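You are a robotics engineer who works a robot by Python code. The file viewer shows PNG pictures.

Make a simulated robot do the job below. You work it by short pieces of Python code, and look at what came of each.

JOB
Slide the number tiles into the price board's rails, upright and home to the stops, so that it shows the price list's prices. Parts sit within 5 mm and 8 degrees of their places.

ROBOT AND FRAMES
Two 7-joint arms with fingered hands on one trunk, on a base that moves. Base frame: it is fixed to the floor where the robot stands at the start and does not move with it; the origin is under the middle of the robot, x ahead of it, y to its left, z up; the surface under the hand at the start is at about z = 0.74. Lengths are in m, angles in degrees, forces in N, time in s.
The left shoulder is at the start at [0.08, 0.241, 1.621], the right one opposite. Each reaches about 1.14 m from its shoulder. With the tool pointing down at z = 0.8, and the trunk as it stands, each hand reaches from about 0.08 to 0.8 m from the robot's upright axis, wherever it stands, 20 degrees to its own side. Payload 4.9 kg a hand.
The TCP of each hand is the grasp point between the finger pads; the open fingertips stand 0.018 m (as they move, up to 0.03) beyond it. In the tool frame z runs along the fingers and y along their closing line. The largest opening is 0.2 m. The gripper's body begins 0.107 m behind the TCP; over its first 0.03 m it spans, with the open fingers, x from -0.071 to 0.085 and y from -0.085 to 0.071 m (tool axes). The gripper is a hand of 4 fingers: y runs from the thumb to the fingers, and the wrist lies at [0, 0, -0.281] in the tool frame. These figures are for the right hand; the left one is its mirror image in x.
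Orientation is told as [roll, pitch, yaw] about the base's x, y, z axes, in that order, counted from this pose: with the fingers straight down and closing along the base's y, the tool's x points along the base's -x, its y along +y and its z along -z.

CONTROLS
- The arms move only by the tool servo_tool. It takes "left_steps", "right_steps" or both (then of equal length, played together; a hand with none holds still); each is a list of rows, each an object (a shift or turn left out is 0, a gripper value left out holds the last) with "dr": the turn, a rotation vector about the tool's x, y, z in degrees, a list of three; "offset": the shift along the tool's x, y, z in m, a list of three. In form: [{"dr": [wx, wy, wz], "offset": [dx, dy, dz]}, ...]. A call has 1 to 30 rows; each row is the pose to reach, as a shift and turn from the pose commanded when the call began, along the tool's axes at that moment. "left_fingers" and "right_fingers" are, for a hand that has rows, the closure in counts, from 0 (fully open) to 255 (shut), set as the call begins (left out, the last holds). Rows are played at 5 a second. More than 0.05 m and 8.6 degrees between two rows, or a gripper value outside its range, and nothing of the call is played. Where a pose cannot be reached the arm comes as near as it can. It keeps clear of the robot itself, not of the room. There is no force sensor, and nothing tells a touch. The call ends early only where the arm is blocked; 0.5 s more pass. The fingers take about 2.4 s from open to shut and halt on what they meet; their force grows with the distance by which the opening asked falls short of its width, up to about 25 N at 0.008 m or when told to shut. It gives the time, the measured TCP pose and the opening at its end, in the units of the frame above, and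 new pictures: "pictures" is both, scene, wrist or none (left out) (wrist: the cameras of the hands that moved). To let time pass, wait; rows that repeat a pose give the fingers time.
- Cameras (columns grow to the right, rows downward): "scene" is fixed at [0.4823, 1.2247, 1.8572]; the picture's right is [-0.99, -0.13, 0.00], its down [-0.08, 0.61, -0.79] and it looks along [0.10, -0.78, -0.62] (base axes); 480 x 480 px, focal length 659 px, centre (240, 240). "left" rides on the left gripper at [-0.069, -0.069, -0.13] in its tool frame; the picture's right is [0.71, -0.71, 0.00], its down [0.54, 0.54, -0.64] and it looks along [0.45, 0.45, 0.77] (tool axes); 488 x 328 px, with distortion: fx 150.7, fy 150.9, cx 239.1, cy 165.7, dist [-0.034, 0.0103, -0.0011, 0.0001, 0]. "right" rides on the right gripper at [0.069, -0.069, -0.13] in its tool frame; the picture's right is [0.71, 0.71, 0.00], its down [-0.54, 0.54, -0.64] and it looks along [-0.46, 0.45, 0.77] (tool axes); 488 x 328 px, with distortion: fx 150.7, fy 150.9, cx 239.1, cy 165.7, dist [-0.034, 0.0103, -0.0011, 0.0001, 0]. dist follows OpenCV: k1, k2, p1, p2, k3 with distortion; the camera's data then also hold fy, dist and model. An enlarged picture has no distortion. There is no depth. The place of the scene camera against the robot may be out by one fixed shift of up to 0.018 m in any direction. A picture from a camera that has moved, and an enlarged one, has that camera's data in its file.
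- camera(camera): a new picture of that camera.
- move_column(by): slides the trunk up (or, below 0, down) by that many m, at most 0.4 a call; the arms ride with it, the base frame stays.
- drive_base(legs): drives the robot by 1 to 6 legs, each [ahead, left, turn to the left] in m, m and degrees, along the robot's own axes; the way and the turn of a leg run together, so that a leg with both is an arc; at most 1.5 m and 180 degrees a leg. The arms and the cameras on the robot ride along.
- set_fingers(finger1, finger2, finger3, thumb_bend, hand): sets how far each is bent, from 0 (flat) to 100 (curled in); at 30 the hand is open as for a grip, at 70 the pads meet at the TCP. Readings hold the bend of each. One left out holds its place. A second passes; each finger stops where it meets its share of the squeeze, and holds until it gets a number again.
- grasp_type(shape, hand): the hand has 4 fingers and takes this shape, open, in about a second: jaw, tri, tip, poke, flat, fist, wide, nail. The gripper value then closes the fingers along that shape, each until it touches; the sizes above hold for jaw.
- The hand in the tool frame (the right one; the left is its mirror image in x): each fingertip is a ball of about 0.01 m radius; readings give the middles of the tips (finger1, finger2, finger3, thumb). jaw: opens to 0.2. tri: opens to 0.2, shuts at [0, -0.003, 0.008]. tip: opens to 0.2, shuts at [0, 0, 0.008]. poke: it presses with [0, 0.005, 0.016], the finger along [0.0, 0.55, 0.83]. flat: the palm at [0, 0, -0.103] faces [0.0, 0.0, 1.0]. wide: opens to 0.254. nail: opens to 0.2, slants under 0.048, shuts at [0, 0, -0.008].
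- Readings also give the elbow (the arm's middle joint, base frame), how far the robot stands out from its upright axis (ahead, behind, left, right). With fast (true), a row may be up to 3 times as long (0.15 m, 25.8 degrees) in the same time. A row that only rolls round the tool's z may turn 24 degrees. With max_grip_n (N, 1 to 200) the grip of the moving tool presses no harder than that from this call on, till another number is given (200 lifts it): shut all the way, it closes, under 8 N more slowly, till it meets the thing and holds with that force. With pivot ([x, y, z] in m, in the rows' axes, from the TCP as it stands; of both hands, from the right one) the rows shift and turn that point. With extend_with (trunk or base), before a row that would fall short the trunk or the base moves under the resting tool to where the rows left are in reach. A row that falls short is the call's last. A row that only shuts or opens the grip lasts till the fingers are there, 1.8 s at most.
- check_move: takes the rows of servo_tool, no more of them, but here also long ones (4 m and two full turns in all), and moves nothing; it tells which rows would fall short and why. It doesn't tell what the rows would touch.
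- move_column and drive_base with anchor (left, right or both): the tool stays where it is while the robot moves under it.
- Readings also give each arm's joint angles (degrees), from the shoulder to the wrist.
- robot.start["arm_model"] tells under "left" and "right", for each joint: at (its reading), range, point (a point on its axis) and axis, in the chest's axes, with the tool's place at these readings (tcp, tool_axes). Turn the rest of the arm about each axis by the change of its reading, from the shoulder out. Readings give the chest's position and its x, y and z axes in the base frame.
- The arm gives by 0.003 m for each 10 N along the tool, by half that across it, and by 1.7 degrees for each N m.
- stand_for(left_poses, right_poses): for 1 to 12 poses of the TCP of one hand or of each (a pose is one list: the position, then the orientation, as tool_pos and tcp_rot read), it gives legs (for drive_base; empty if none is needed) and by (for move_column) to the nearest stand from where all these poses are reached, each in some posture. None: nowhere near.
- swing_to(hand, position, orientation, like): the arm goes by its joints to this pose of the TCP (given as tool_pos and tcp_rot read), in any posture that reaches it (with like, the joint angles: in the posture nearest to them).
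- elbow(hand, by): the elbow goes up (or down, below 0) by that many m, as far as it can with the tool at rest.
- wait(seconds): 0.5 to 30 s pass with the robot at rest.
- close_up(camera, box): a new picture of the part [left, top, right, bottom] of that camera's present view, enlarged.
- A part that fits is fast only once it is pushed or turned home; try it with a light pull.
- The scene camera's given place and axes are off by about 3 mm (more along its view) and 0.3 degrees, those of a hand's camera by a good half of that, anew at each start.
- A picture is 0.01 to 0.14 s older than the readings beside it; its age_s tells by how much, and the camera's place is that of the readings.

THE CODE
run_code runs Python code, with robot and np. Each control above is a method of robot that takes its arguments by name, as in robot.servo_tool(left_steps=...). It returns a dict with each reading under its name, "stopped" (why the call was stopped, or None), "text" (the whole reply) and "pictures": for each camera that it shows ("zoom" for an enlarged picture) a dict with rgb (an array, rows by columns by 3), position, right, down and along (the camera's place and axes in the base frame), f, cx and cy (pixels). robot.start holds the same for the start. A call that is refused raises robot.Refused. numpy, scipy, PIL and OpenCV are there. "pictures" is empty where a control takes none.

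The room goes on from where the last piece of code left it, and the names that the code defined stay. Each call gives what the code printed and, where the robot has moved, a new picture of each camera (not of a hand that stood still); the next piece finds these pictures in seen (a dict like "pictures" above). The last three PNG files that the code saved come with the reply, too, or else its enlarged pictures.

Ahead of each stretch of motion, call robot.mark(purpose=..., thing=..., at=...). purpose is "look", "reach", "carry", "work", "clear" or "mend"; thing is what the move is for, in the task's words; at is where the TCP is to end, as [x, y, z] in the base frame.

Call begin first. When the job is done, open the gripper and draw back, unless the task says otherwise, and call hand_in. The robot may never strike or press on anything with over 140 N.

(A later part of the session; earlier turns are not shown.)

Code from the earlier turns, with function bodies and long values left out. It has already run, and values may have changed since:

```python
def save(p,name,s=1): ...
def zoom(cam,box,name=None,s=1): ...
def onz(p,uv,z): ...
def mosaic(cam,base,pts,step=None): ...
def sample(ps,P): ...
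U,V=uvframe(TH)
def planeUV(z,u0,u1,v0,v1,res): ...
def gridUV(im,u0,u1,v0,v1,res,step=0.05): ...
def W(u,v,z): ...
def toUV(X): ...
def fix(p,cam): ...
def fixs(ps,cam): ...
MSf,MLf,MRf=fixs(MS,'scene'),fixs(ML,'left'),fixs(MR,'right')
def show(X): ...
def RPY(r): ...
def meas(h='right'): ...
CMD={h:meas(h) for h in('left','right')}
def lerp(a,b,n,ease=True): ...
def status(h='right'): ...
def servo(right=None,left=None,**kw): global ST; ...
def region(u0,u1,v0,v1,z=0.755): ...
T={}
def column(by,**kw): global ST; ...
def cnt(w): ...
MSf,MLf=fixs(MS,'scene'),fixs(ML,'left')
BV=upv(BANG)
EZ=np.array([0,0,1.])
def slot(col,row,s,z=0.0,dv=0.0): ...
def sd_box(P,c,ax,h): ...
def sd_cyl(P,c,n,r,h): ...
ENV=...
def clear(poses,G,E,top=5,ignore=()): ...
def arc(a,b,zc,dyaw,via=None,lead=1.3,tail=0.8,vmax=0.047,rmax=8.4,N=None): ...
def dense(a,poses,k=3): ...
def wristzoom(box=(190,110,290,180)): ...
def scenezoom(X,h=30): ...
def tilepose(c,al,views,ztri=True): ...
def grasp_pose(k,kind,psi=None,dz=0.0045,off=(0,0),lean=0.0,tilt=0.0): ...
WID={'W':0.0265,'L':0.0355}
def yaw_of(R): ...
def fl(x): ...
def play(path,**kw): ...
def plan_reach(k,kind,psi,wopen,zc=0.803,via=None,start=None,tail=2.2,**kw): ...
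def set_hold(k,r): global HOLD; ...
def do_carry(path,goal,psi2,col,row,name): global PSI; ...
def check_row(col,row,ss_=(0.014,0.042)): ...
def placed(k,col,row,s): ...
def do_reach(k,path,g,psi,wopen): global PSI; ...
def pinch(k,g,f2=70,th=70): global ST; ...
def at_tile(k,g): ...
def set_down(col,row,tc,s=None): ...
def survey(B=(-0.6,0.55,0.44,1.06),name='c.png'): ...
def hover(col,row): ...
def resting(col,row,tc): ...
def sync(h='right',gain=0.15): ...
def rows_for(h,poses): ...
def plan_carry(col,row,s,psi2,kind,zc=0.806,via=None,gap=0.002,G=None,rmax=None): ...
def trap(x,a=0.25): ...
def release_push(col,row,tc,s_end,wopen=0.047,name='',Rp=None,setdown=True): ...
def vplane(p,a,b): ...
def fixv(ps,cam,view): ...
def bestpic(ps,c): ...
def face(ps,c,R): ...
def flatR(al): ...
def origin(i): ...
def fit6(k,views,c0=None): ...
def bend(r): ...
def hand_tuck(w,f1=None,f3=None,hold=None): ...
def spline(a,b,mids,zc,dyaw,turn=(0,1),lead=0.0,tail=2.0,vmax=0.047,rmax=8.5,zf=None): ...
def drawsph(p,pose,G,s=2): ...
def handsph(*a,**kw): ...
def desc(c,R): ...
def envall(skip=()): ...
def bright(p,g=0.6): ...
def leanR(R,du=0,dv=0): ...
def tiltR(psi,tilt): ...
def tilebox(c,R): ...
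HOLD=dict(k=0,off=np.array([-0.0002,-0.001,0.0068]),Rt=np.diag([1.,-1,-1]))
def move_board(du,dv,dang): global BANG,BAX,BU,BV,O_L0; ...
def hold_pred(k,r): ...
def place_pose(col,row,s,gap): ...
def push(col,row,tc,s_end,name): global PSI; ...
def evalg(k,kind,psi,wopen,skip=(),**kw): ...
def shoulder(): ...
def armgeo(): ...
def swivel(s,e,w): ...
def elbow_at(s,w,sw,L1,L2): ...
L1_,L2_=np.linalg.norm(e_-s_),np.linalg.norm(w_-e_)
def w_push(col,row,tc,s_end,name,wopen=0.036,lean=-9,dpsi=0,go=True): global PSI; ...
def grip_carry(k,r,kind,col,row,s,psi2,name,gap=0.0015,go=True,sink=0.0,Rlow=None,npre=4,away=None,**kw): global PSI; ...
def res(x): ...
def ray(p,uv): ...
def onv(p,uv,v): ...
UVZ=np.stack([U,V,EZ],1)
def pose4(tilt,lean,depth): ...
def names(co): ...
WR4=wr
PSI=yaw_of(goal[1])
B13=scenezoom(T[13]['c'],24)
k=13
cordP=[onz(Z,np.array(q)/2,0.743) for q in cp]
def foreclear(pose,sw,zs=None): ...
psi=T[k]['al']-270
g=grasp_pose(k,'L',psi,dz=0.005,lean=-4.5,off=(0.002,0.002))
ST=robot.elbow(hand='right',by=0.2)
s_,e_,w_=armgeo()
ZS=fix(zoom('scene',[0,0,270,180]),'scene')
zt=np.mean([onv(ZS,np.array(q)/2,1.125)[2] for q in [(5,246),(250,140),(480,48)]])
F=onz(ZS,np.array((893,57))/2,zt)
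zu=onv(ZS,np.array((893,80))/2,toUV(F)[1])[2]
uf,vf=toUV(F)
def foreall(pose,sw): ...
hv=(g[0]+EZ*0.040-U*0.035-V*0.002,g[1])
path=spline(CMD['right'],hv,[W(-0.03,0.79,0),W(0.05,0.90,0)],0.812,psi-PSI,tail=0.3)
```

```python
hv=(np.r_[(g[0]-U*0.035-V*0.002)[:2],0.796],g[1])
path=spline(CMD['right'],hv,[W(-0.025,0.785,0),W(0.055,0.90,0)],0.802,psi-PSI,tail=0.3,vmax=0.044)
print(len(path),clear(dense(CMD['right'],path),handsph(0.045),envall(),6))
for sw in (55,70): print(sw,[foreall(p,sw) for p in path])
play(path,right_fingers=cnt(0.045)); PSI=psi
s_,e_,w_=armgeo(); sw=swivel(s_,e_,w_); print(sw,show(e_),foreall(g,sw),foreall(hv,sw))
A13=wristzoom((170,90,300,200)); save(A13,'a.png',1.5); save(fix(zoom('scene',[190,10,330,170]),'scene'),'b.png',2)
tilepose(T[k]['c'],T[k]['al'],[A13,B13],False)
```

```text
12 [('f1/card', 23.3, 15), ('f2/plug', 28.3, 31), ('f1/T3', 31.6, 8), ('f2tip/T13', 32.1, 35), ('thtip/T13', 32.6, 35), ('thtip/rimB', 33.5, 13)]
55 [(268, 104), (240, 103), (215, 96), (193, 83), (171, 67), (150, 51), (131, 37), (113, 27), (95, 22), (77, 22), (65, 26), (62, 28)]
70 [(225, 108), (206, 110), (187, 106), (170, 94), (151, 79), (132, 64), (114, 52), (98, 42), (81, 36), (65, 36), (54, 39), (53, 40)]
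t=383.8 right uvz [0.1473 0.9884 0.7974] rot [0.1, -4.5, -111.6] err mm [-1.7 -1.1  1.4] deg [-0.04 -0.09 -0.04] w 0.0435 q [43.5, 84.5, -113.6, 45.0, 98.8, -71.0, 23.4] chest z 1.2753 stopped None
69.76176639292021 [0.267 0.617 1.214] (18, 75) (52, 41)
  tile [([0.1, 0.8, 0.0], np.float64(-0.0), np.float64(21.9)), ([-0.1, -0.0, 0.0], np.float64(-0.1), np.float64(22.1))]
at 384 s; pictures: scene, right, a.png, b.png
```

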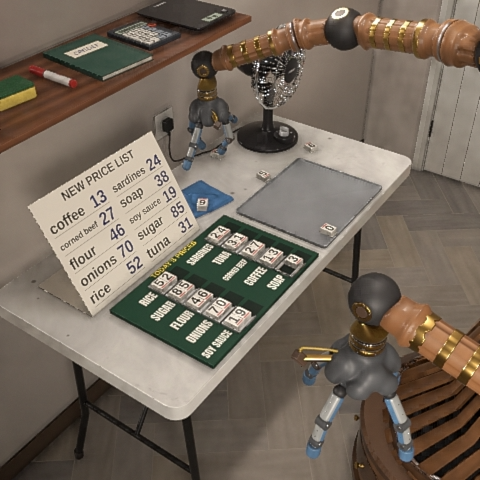

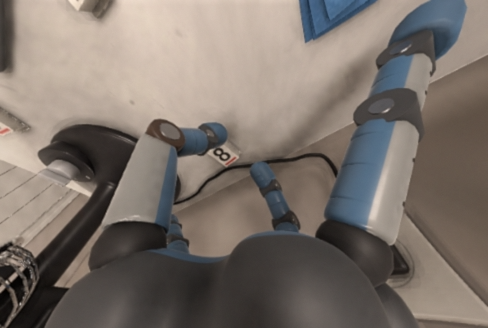

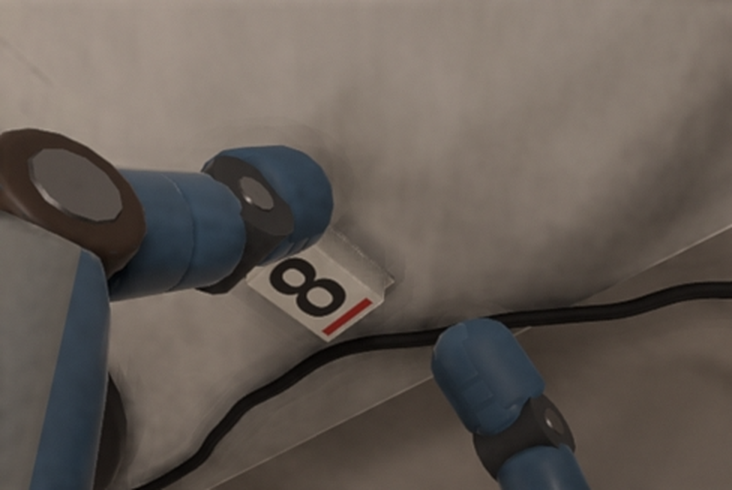

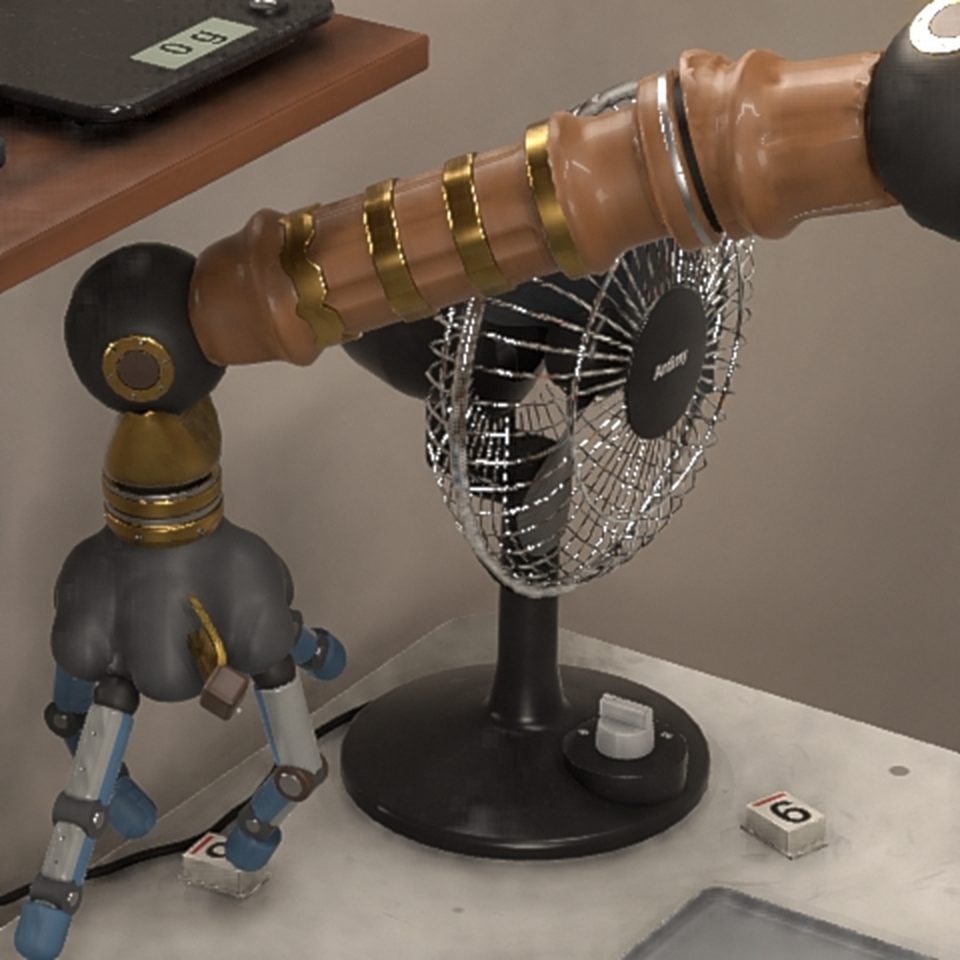

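```python
g=grasp_pose(k,'L',psi,dz=0.0045,lean=-4.5,off=(0.002,0.0015))
path=[(np.r_[(g[0]+U*du)[:2],z],g[1]) for du,z in [(-0.022,0.793),(-0.009,0.786),(-0.002,0.776),(0,0.767),(0,0.762),(0,g[0][2])]]
print(clear(dense(CMD['right'],path),handsph(0.045),envall(),8))
ck=robot.check_move(right_steps=rows_for('right',path))['text'].split('\n')[0]; print(ck); assert 'every row' in ck
play(path); r=at_tile(k,g)
s_,e_,w_=armgeo(); sw=swivel(s_,e_,w_); print(sw,foreall(g,sw))
save(fix(zoom('scene',[190,10,330,170]),'scene'),'c.png',2)
```

```text
[('f2tip/cord1_', 0.8, 17), ('f2tip/cord2_', 0.8, 17), ('f2tip/table', 2.3, 17), ('thtip/table', 2.3, 17), ('f2tip/T13', 3.2, 13), ('f2tip/F13', 3.7, 17), ('thtip/F13', 5.9, 17), ('f2tip/cord3_', 6.1, 17)]
every row is in reach
t=385.3 right uvz [0.1807 0.9906 0.7616] rot [0.0, -4.4, -111.6] err mm [-1.2  0.5  1.3] deg [ 0.09 -0.04 -0.05] w 0.0435 q [43.4, 80.7, -113.8, 38.7, 98.6, -69.0, 18.1] chest z 1.2778 stopped None
  tile [([-1.1, -1.0, 0.0], np.float64(-0.3), np.float64(21.9))] 
  tile [([-0.2, -0.0, 0.0], np.float64(-0.1), np.float64(21.7))] 
  tile in tool [-1.   1.9  5.9]
   [[0.1458, 0.0, -0.013], [-0.0003, 0.032, 0.0077], [-0.1466, 0.0001, -0.013], [-0.0001, -0.0322, 0.0089]] [0.0, 61.0, 0.0, 62.0]
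68.60628264837582 (20, 74)
at 385 s; pictures: scene, right, a.png, b.png, c.png
```

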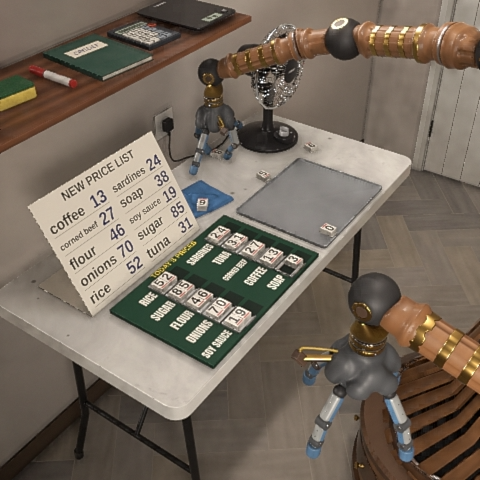

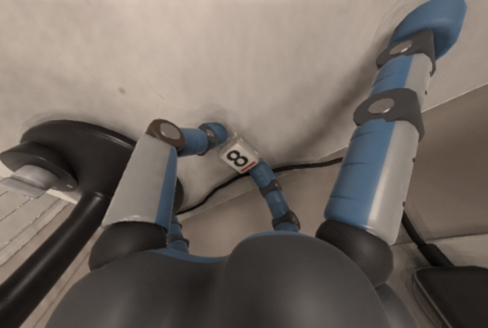

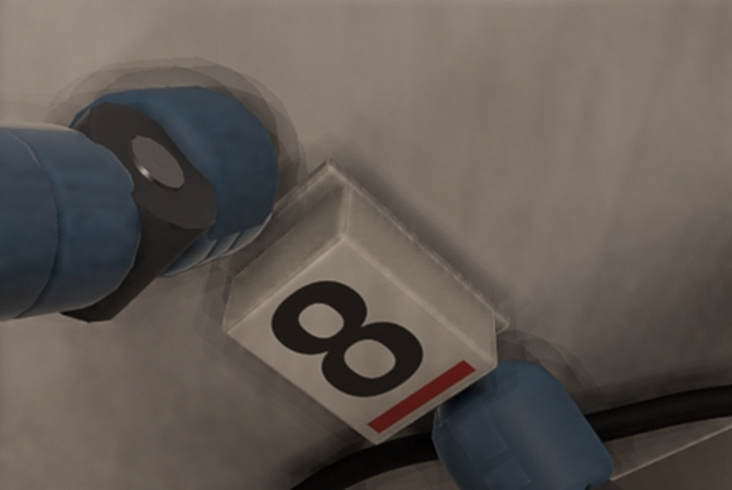

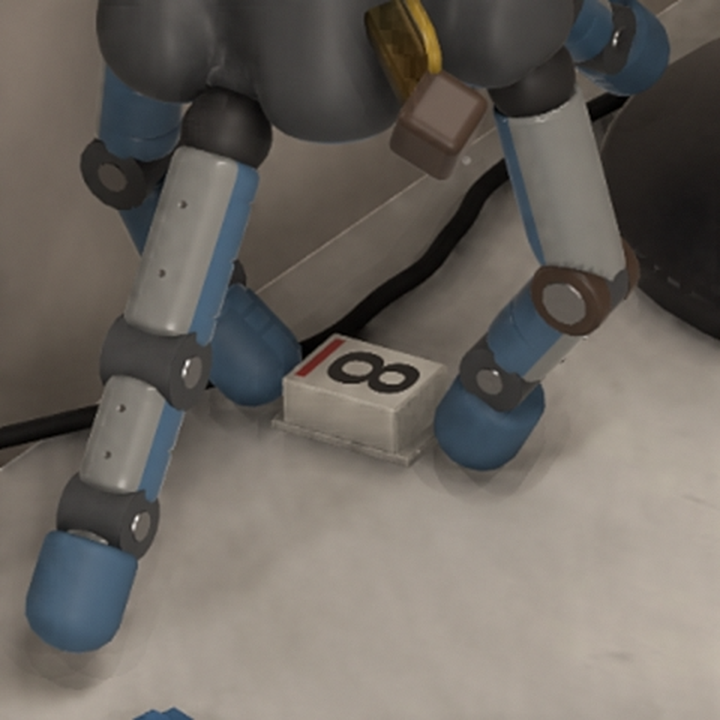

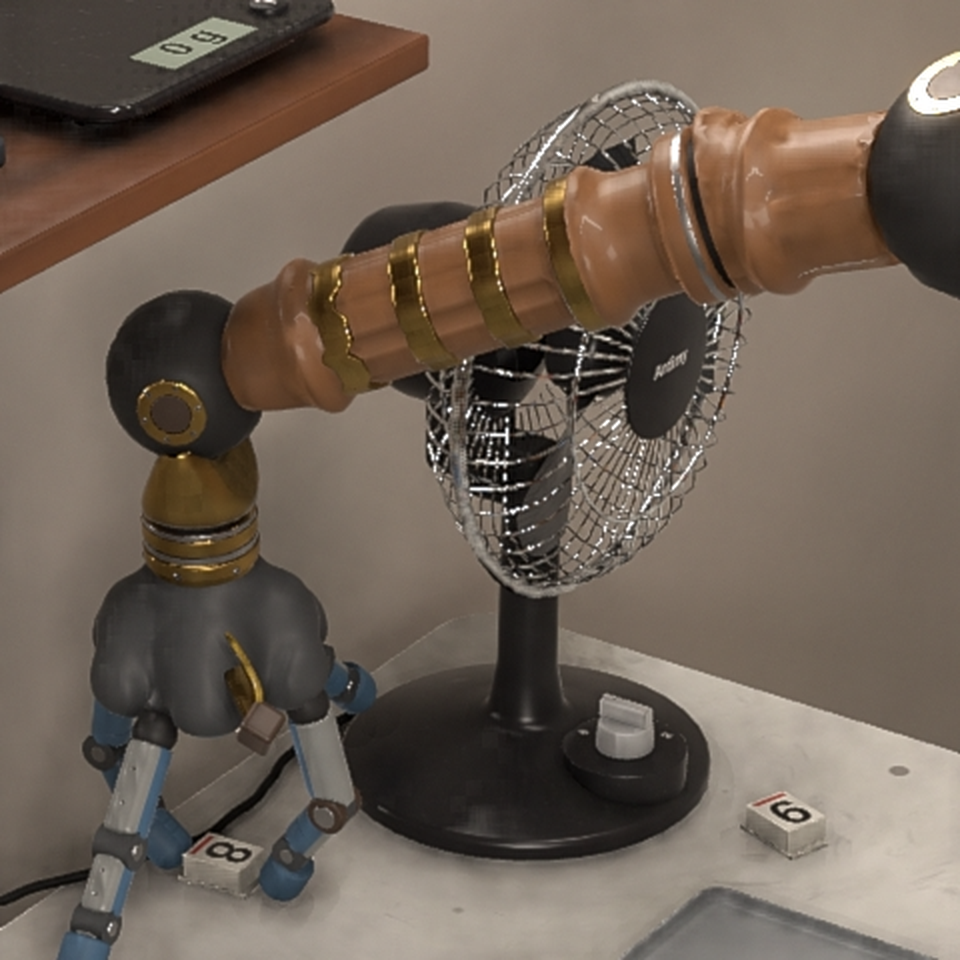

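```python
hold_pred(k,r); HOLD['off'][2]=0.0052
c0_=CMD['right']
goal=place_pose('R',4,0.085,0.0008); dy=(yaw_of(goal[1])-psi)%360
lift=[(c0_[0]+EZ*0.007-V*0.001,c0_[1]),(c0_[0]+EZ*0.020-V*0.003-U*0.008,c0_[1]),(c0_[0]+EZ*0.033-V*0.007-U*0.030,c0_[1]),(c0_[0]+EZ*0.040-V*0.022-U*0.062,c0_[1]),(c0_[0]+EZ*0.042-V*0.052-U*0.090,c0_[1]),(c0_[0]+EZ*0.043-V*0.090-U*0.110,c0_[1]),(c0_[0]+EZ*0.044-V*0.128-U*0.122,c0_[1])]
pth=spline(lift[-1],goal,[W(0.03,0.74,0),W(-0.03,0.60,0)],0.812,dy,lead=-1.5,tail=1.8)
full=lift+pth
print(len(full),round(dy),clear(dense(c0_,full)[6:],handsph(WID['L'],(0.116,0.006),hold='L'),envall([k]),12))
print(clear(dense(c0_,full)[6:],handsph(WID['L'],hold='L'),{n:ENV[n] for n in('card','cardfoot','shelf','plug','wall','cage','knob','pole')},5))
for sw in (60,70,85): print(sw,[foreall(p,sw) for p in full[:12]])
print([round(np.linalg.norm(a_[0]-b_[0]),3) for a_,b_ in zip(full,full[1:])])
print(robot.check_move(right_steps=rows_for('right',full[::2]+[full[-1]]))['text'].split('\n')[0])
```

```text
32 175 [('held/board', 3.3, 89), ('f2tip/board', 4.8, 89), ('thtip/board', 4.8, 89), ('f3/board', 6.3, 89), ('held/wallR41', 7.9, 89), ('f1/T5', 8.0, 89), ('held/wallR4-1', 8.2, 89), ('held/T18', 10.1, 86), ('held/F18', 10.5, 89), ('held/wallR3-1', 12.7, 89), ('thtip/wallR3-1', 13.2, 89), ('thtip/wallR41', 13.2, 89)]
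[('f2/plug', 30.9, 4), ('body/plug', 41.0, 3), ('f2/wall', 52.3, 0), ('body/cage', 52.6, 0), ('f3/pole', 55.7, 0)]
60 [(25, 63), (34, 51), (53, 36), (75, 26), (93, 26), (108, 34), (123, 47), (131, 53), (140, 61), (150, 73), (160, 86), (171, 100)]
70 [(20, 70), (28, 59), (46, 45), (67, 35), (83, 36), (98, 44), (112, 56), (121, 62), (129, 69), (139, 80), (150, 92), (160, 106)]
85 [(14, 81), (22, 71), (38, 57), (57, 50), (72, 53), (86, 61), (101, 71), (110, 76), (118, 81), (129, 89), (140, 100), (151, 112)]
[np.float64(0.015), np.float64(0.026), np.float64(0.036), np.float64(0.041), np.float64(0.043), np.float64(0.04), np.float64(0.018), np.float64(0.017), np.float64(0.02), np.float64(0.02), np.float64(0.02), np.float64(0.02), np.float64(0.02), np.float64(0.02), np.float64(0.02), np.float64(0.02), np.float64(0.02), np.float64(0.02), np.float64(0.02), np.float64(0.02), np.float64(0.02), np.float64(0.02), np.float64(0.02), np.float64(0.02), np.float64(0.02), np.float64(0.02), np.float64(0.016), np.float64(0.01), np.float64(0.012), np.float64(0.014), np.float64(0.006)]
every row is in reach
at 385 s; pictures: scene
```

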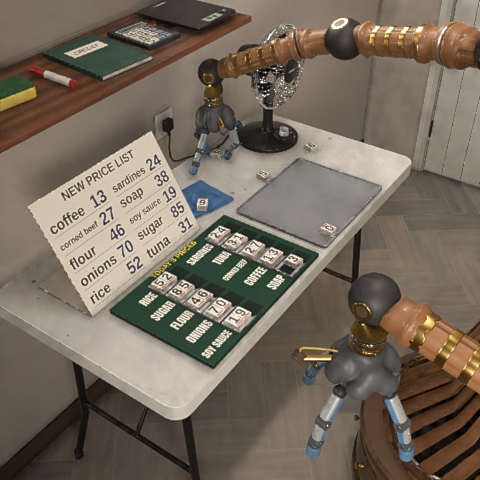

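```python
robot.mark(purpose='carry',thing='number tile 8',at=fl(goal[0]))
low=(c0_[0]-EZ*0.0003,c0_[1])
servo(right=[low]*3+full[:2],right_fingers=cnt(WID['L']-0.008))
print(ST['right_fingertips'],ST['right_bend'])
p,R=meas(); cpred=p+R@HOLD['off']
A13=wristzoom((180,100,310,200)); save(A13,'a.png',1.5); Bq=scenezoom(T[k]['c']+EZ*0.01,28); save(Bq,'b.png',1.5)
q=tilepose(cpred,T[k]['al'],[A13,Bq])
if q: print((R.T@(q[0]-p)*1000).round(1),q[1])
```

```text
t=387.4 right uvz [0.1735 0.9871 0.7817] rot [0.1, -4.5, -111.6] err mm [-2.   0.   1.4] deg [-0.04 -0.09 -0.04] w 0.0338 q [44.9, 82.7, -113.4, 43.4, 97.8, -70.0, 21.0] chest z 1.2778 stopped None
[[0.1157, 0.0005, 0.006], [-0.0003, 0.0269, 0.0071], [-0.117, -0.0004, 0.0063], [0.0002, -0.0242, 0.0083]] [26.0, 64.0, 25.0, 64.0]
  tile [([2.7, 1.5, 0.1], np.float64(0.1), np.float64(22.1)), ([2.8, 2.5, 0.1], np.float64(0.3), np.float64(21.8))] z 0.7767 res [np.float64(1.2), np.float64(1.1)]
[-4.   2.   5.3] 158.34812967179045
at 387 s; pictures: scene, right, a.png, b.png
```

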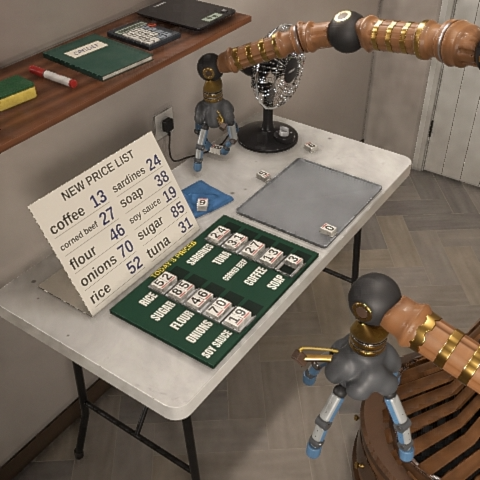

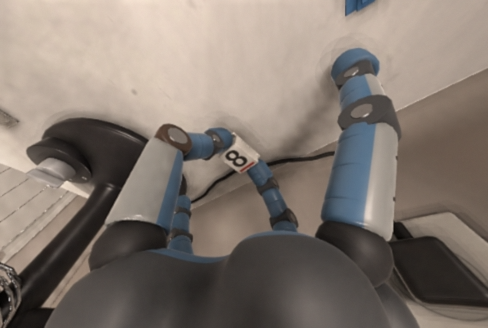

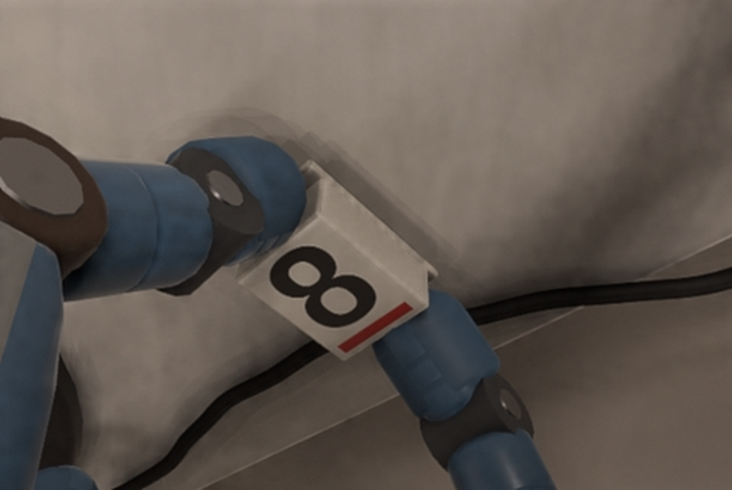

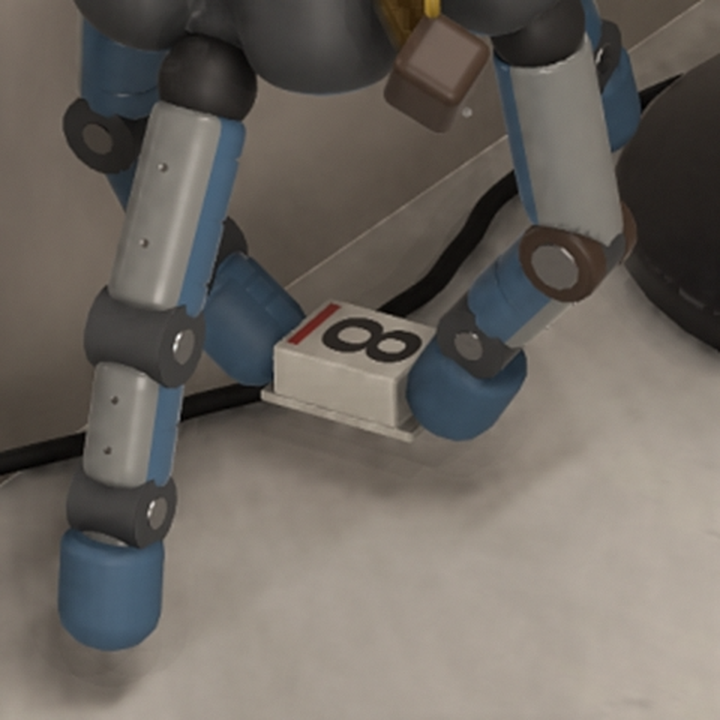

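```python
HOLD['off']=np.array([-0.0036,0.0014,0.0053]); HOLD['dal']=158.4-psi
goal=place_pose('R',4,0.085,0.0008); dy=(yaw_of(goal[1])-psi)%360
pth=spline(lift[-1],goal,[W(0.03,0.74,0),W(-0.03,0.60,0)],0.812,dy,lead=-1.5,tail=1.8)
rest=lift[2:]+pth; print(len(rest),clear(dense(CMD['right'],rest),handsph(WID['L'],(0.116,0.006),hold='L'),envall([k]),8))
play(rest); PSI=psi+dy
rh=hover('R',4)
s_,e_,w_=armgeo(); print(swivel(s_,e_,w_),show(e_))
```

```text
30 [('held/board', 3.4, 89), ('f2tip/board', 4.9, 89), ('thtip/board', 4.9, 89), ('f1/T5', 6.2, 89), ('f3/board', 6.4, 89), ('held/wallR41', 10.0, 89), ('held/wallR4-1', 10.9, 89), ('held/T18', 12.8, 86)]
t=394.4 right uvz [-0.124   0.4997  0.7799] rot [0.1, 0.0, 62.6] err mm [0.2 1.6 1.8] deg [ 0.05  0.09 -0.25] w 0.034 q [32.1, 97.4, -127.5, 122.7, 74.4, -54.6, -59.4] chest z 1.2764 stopped None
  tile [([0.8, -0.9, 2.7], np.float64(-3.6), np.float64(21.3)), ([-0.4, -1.4, 2.7], np.float64(2.5), np.float64(23.9))] z 0.7773 res [np.float64(0.9), np.float64(1.0)]
  tile [([-0.8, -2.7, 0.0], np.float64(-3.6), np.float64(21.3)), ([2.6, 0.1, 0.0], np.float64(2.5), np.float64(23.9))] 
  on board s,dv,z [84.4, -1.8, 774.6] angle -0.6
61.02819721216879 [0.184 0.628 1.312]
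at 394 s; pictures: scene, right, a.png, b.png
```

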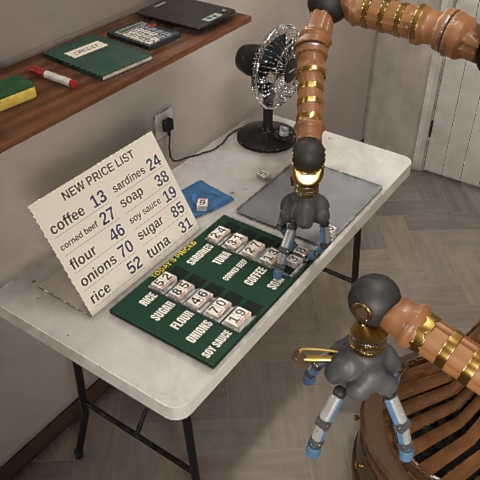

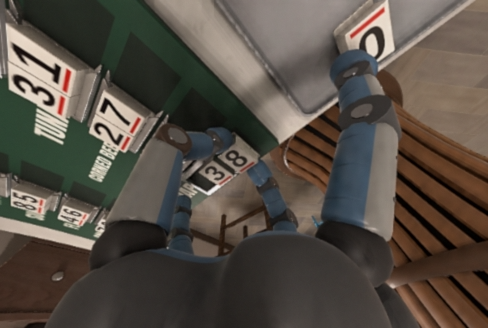

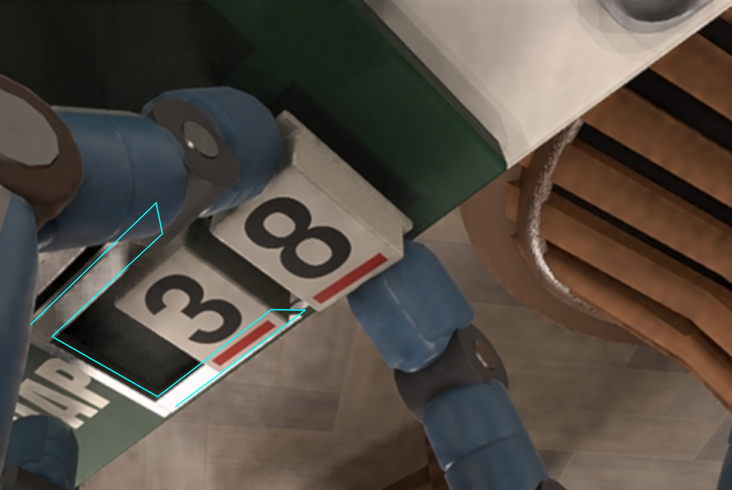

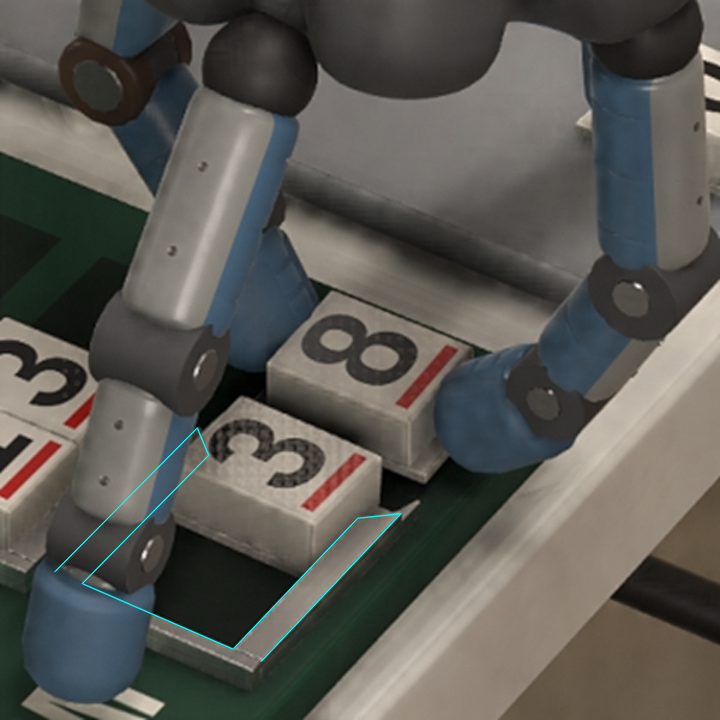

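```python
p_,R_=CMD['right']; servo(right=[(p_-EZ*0.0036+BV*0.0017,R_)])
rh=hover('R',4)
```

```text
t=395.0 right uvz [-0.1236  0.5018  0.776 ] rot [0.1, 0.0, 62.6] err mm [0.4 1.  1.5] deg [ 0.05  0.09 -0.25] w 0.034 q [32.2, 97.1, -127.8, 122.2, 74.2, -54.4, -59.8] chest z 1.2764 stopped None
  tile [([1.6, 0.3, 1.9], np.float64(-2.5), np.float64(21.4)), ([1.3, -0.6, 1.9], np.float64(1.7), np.float64(23.2))] z 0.7726 res [np.float64(1.6), np.float64(1.8)]
  tile [([0.6, -0.9, 0.0], np.float64(-2.5), np.float64(21.4)), ([3.3, 0.5, -0.0], np.float64(1.7), np.float64(23.2))] 
  on board s,dv,z [85.8, 1.4, 770.7] angle -0.4
at 395 s; pictures: scene, right, a.png, b.png
```

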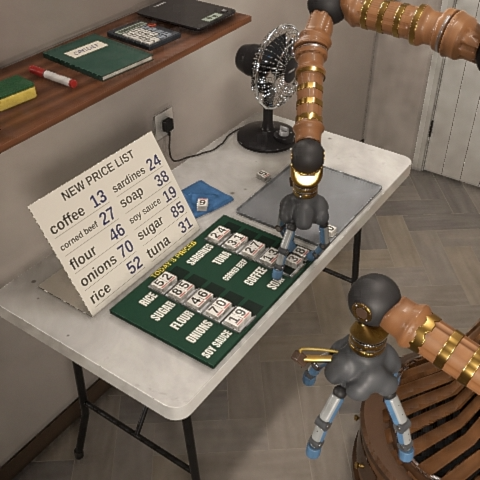

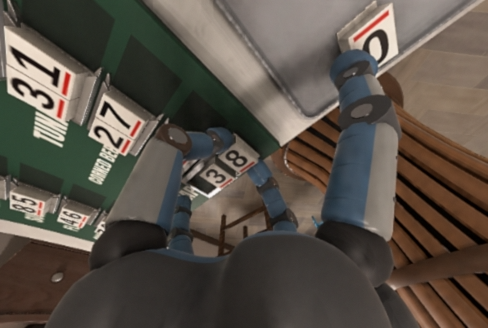

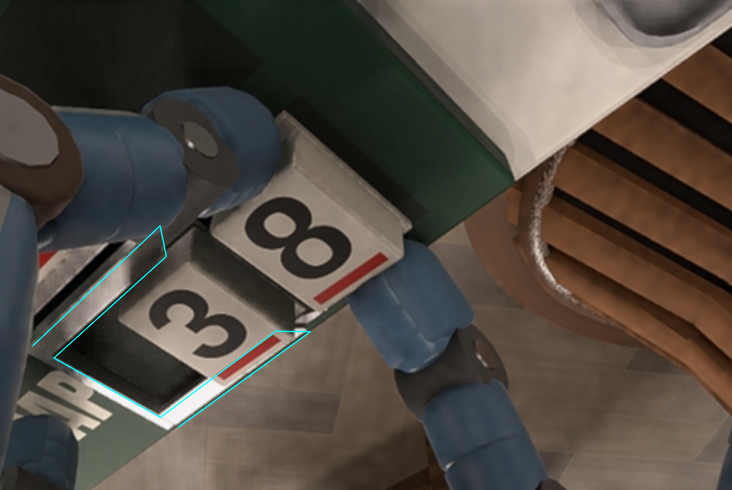

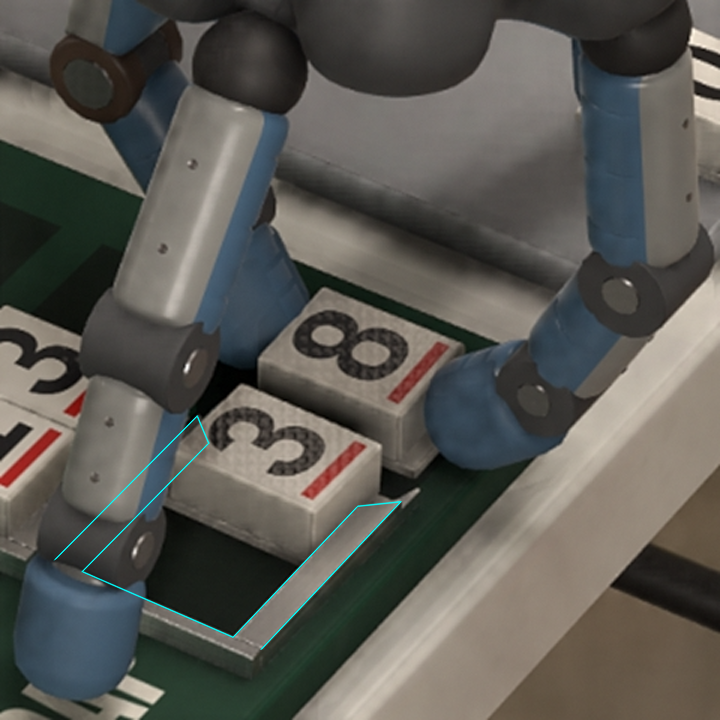

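```python
push('R',4,slot('R',4,0.0865,0.7725,0.0012),0.0402,'number tile 8')
o=check_row('R',4)
placed(18,'R',4,0.014); placed(13,'R',4,0.042)
```

```text
t=397.0 right uvz [-0.0955  0.4986  0.7774] rot [0.1, -0.1, 62.5] err mm [-0.2  1.1  0.6] deg [ 0.13  0.04 -0.3 ] w 0.0473 q [34.8, 97.2, -129.8, 124.9, 71.0, -53.5, -58.8] chest z 1.2847 stopped None
t=400.7 right uvz [-0.1404  0.4975  0.8019] rot [0.0, -0.1, 62.5] err mm [-0.8  1.5  1.1] deg [ 0.09 -0.05 -0.3 ] w 0.0106 q [30.7, 98.6, -125.7, 122.3, 77.0, -55.3, -59.6] chest z 1.2818 stopped None
   [[0.144, 0.0001, -0.0118], [0.0003, 0.014, 0.0081], [-0.1451, -0.0006, -0.0125], [0.0001, -0.0135, 0.0077]] [0.0, 69.0, 0.0, 68.0]
  tile [([0.3, -0.1, 0.0], np.float64(-0.0), np.float64(22.1))] 
  s,dv [14.3 -0.1] angle -0.0
  tile [([0.4, 0.1, 0.0], np.float64(0.1), np.float64(21.9))] 
  s,dv [42.4  0.1] angle 0.1
at 401 s; pictures: scene, right, a.png, b.png
```

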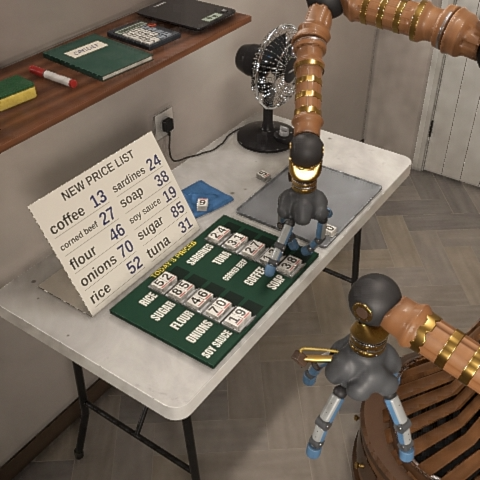

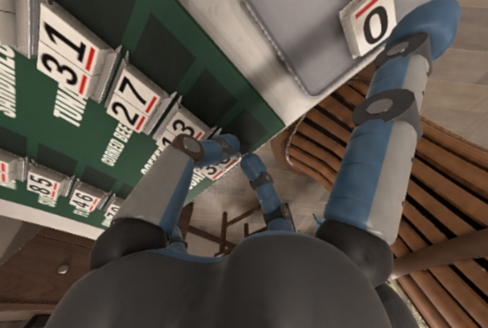

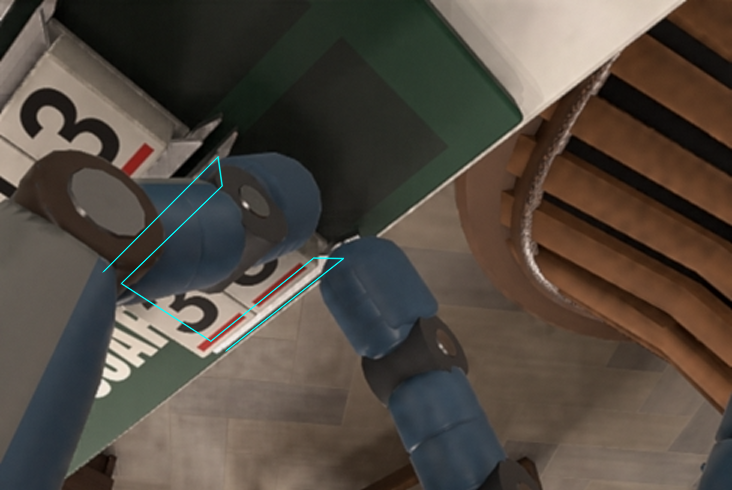

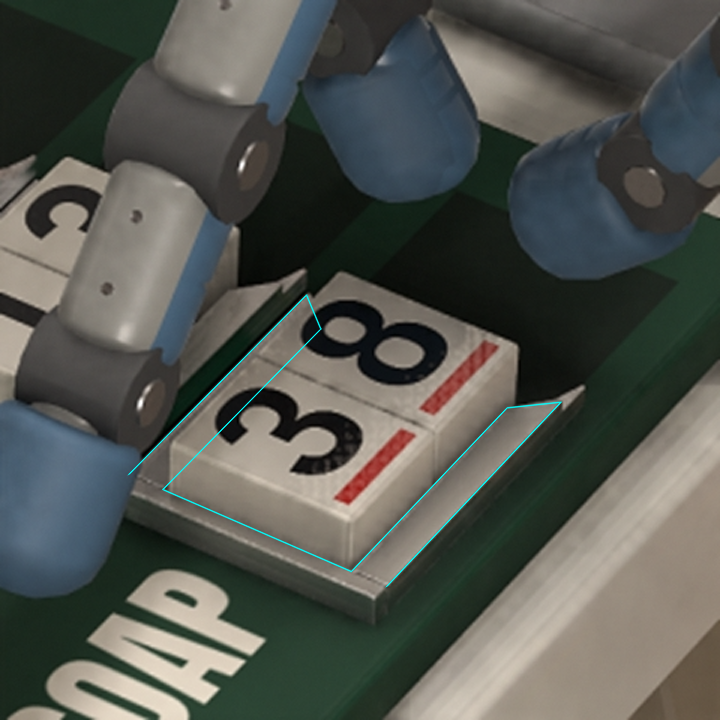

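```python
from PIL import Image
B=(-0.2,0.12,0.74,1.04); res_=0.0006
def top(L,z=0.745): return gridUV(sample(L,planeUV(z,*B,res_)),*B,res_)
ims=[top(MSf),top(MRf+MLf) ]
Mn=fixs(mosaic('scene',robot.camera(camera='scene')['pictures']['scene'],region(*B)),'scene')
ims+=[top(Mn),top([WR4])]
ims=[np.asarray(i_) if not isinstance(i_,dict) else i_['rgb'] for i_ in ims]
Image.fromarray(np.vstack([np.hstack(ims[:2]),np.hstack(ims[2:])]).astype(np.uint8)).save('a.png')
for kk in (1,5,12,21):
    bb=scenezoom(T[kk]['c'],24); q=tilepose(T[kk]['c'],T[kk]['al'],[bb],False)
    if q: print(kk,show(q[0]),round(q[1],1))
```

```text
tile [([-0.0, 0.0, 0.0], np.float64(0.0), np.float64(21.8))] 
1 [-0.078  0.858  0.761] 94.0
  tile [([-0.2, -0.1, 0.0], np.float64(-0.0), np.float64(22.2))] 
12 [0.156 0.797 0.756] -37.3
at 401 s; pictures: a.png
```

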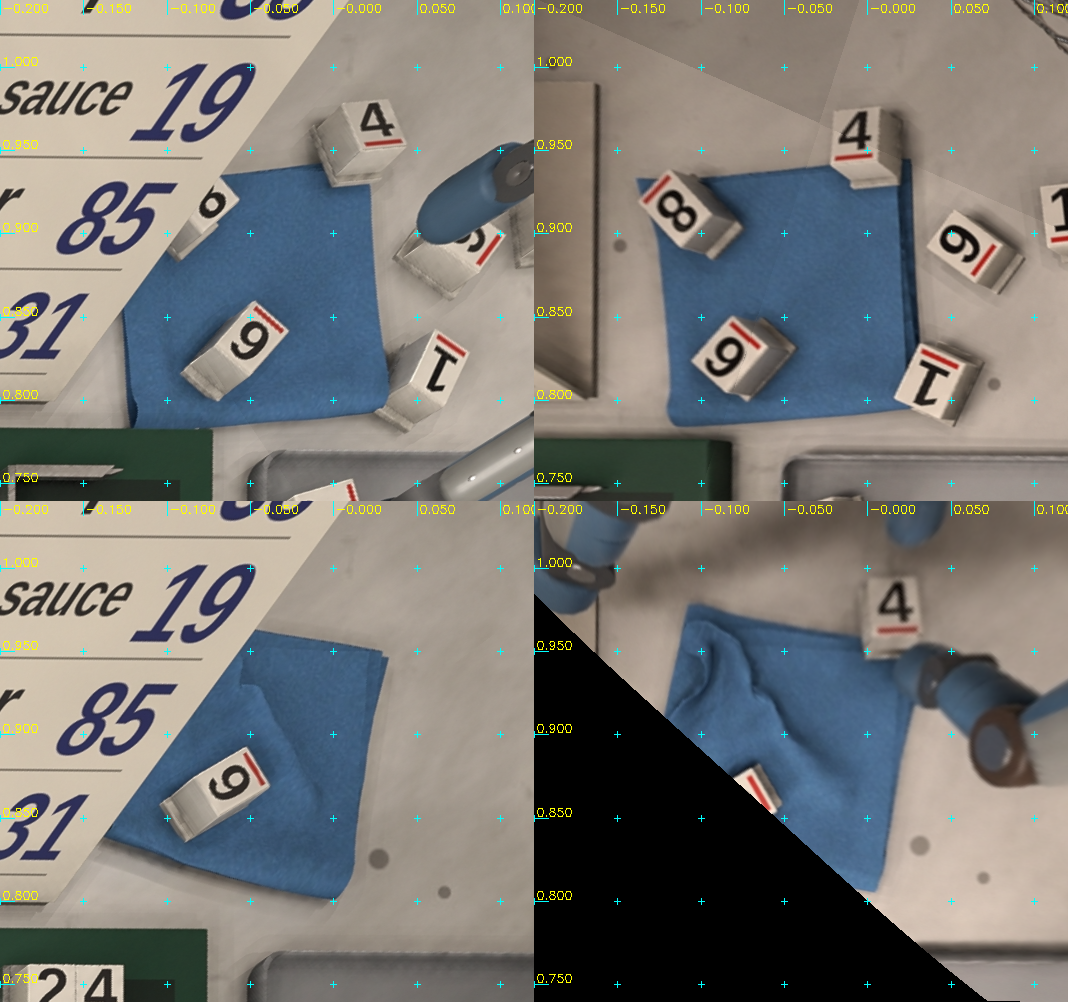

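```python
psi=-17.0; pp=W(-0.040,0.827,0.7608); Rm=RPY([0,0,psi])
above=(pp+EZ*0.008,Rm)
path=arc(CMD['right'],above,0.812,psi-PSI,via=W(-0.03,0.66,0.8),lead=0.0,tail=1.6)+[(pp+EZ*0.002,Rm),(pp,Rm)]
pe=(pp+U*0.020-V*0.022,RPY([0,0,psi+10]))
drag=lerp((pp,Rm),pe,6)+[(pe[0]+EZ*0.008,pe[1]),(pe[0]+EZ*0.025,pe[1]),(pe[0]+EZ*0.045-V*0.005,pe[1])]
E=envall(); E.pop('cloth')
print(len(path),clear(dense(CMD['right'],path),handsph(0.009),E,8))
print(clear(dense(path[-1],drag),handsph(0.009,(0.116,0.006)),E,8))
print(robot.check_move(right_steps=rows_for('right',path+drag))['text'].split('\n')[0])
for sw in (55,70): print(sw,min(foreall(p,sw)[0] for p in path+drag),min(foreall(p,sw)[1] for p in path+drag))
```

```text
15 [('f2tip/table', 2.8, 44), ('thtip/table', 2.8, 44), ('f2/table', 13.3, 44), ('th/table', 13.3, 44), ('f2/T1', 13.3, 44), ('f2tip/T1', 16.7, 38), ('f2tip/F1', 17.0, 44), ('f1/tray', 17.3, 44)]
[('f1/tray', 0.3, 0), ('f2tip/table', 2.8, 0), ('thtip/table', 2.8, 0), ('f1/table', 4.3, 0), ('f3/table', 4.3, 0), ('f2/table', 13.3, 0), ('th/table', 13.3, 0), ('f1/rimL', 14.6, 0)]
every row is in reach
55 164 63
70 146 75
at 401 s; pictures: scene
```

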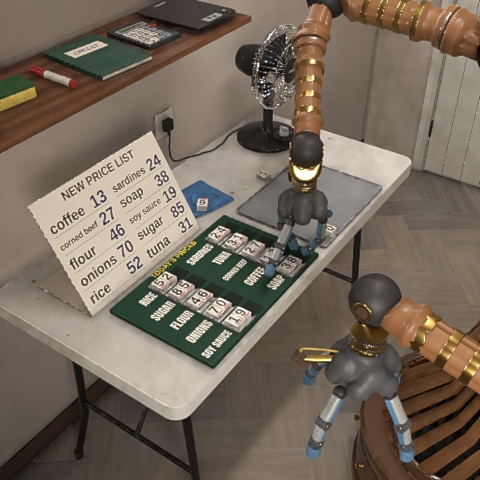

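```python
robot.mark(purpose='mend',thing='blue cloth',at=fl(pe[0]))
play(path); PSI=psi
print(ST['right_fingertips'],ST['right_bend'])
save(wristzoom((160,80,330,210)),'a.png',1.5); save(scenezoom(W(-0.05,0.85,0.75),36),'b.png',1.5)
```

```text
t=404.2 right uvz [-0.0411  0.827   0.7626] rot [-0.2, -0.1, -16.9] err mm [0.5 1.  1.8] deg [-0.22 -0.04  0.1 ] w 0.0098 q [40.6, 90.0, -124.0, 78.0, 97.6, -56.7, -38.0] chest z 1.2891 stopped None
[[0.1459, 0.0005, -0.0123], [0.0003, 0.014, 0.0081], [-0.1452, -0.0001, -0.013], [0.0001, -0.0135, 0.0077]] [0.0, 69.0, 0.0, 68.0]
at 405 s; pictures: scene, right, a.png, b.png
```

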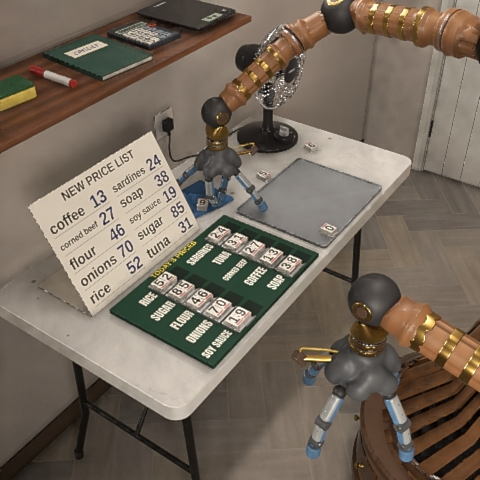

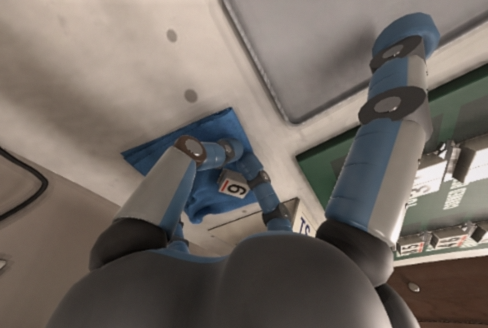

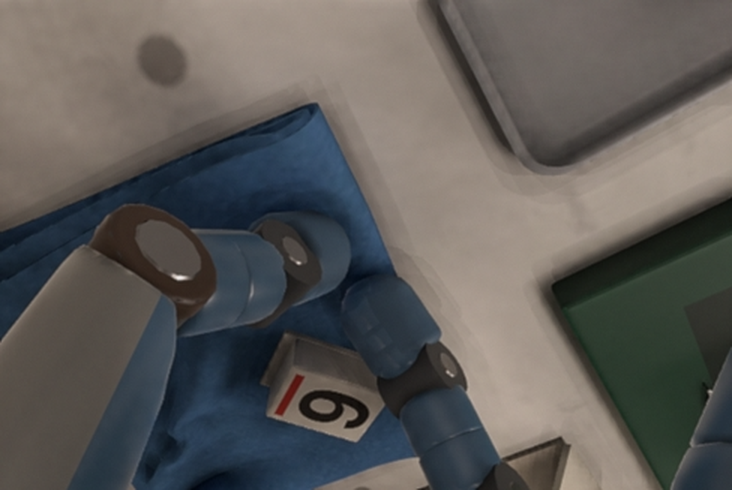

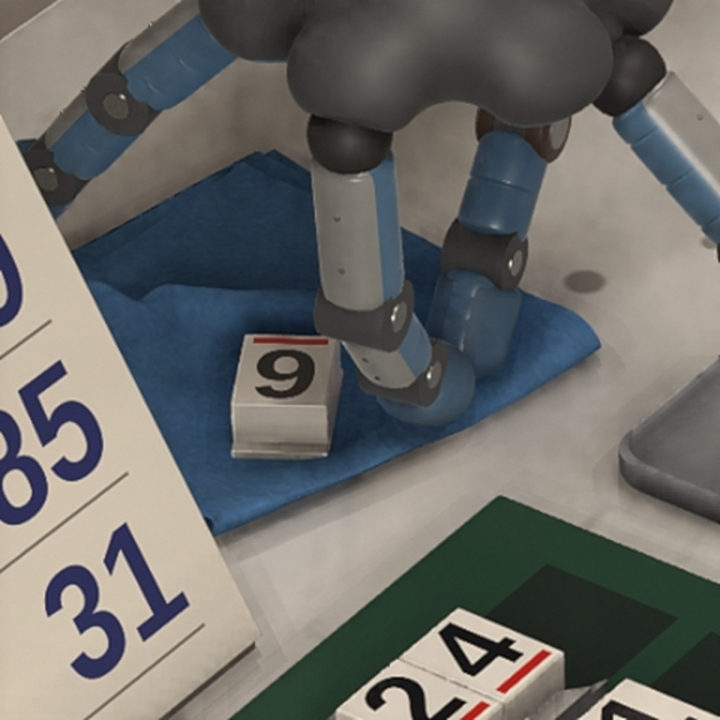

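```python
play(drag); PSI=psi+10
print(ST['right_fingertips'],ST['right_bend'])
Wn=fix(robot.camera(camera='right')['pictures']['right'],'right')
Mn=fixs(mosaic('scene',robot.camera(camera='scene')['pictures']['scene'],region(*B)),'scene')
ims=[top(MRf+MLf),top(Mn),top([Wn])]
ims=[np.asarray(i_) if not isinstance(i_,dict) else i_['rgb'] for i_ in ims]
Image.fromarray(np.hstack(ims).astype(np.uint8)).save('a.png'); save(scenezoom(W(-0.05,0.85,0.75),36),'b.png',1.5)
```

```text
t=406.8 right uvz [-0.0216  0.7992  0.8067] rot [-0.2, -0.1, -6.9] err mm [0.  1.8 0.9] deg [-0.21 -0.08  0.1 ] w 0.0087 q [45.1, 95.1, -122.9, 88.0, 97.0, -57.4, -43.7] chest z 1.2891 stopped None
[[0.1459, 0.0005, -0.0123], [0.0003, 0.014, 0.0081], [-0.1452, -0.0001, -0.013], [0.0001, -0.0135, 0.0077]] [0.0, 68.0, 0.0, 68.0]
at 407 s; pictures: scene, right, a.png, b.png
```

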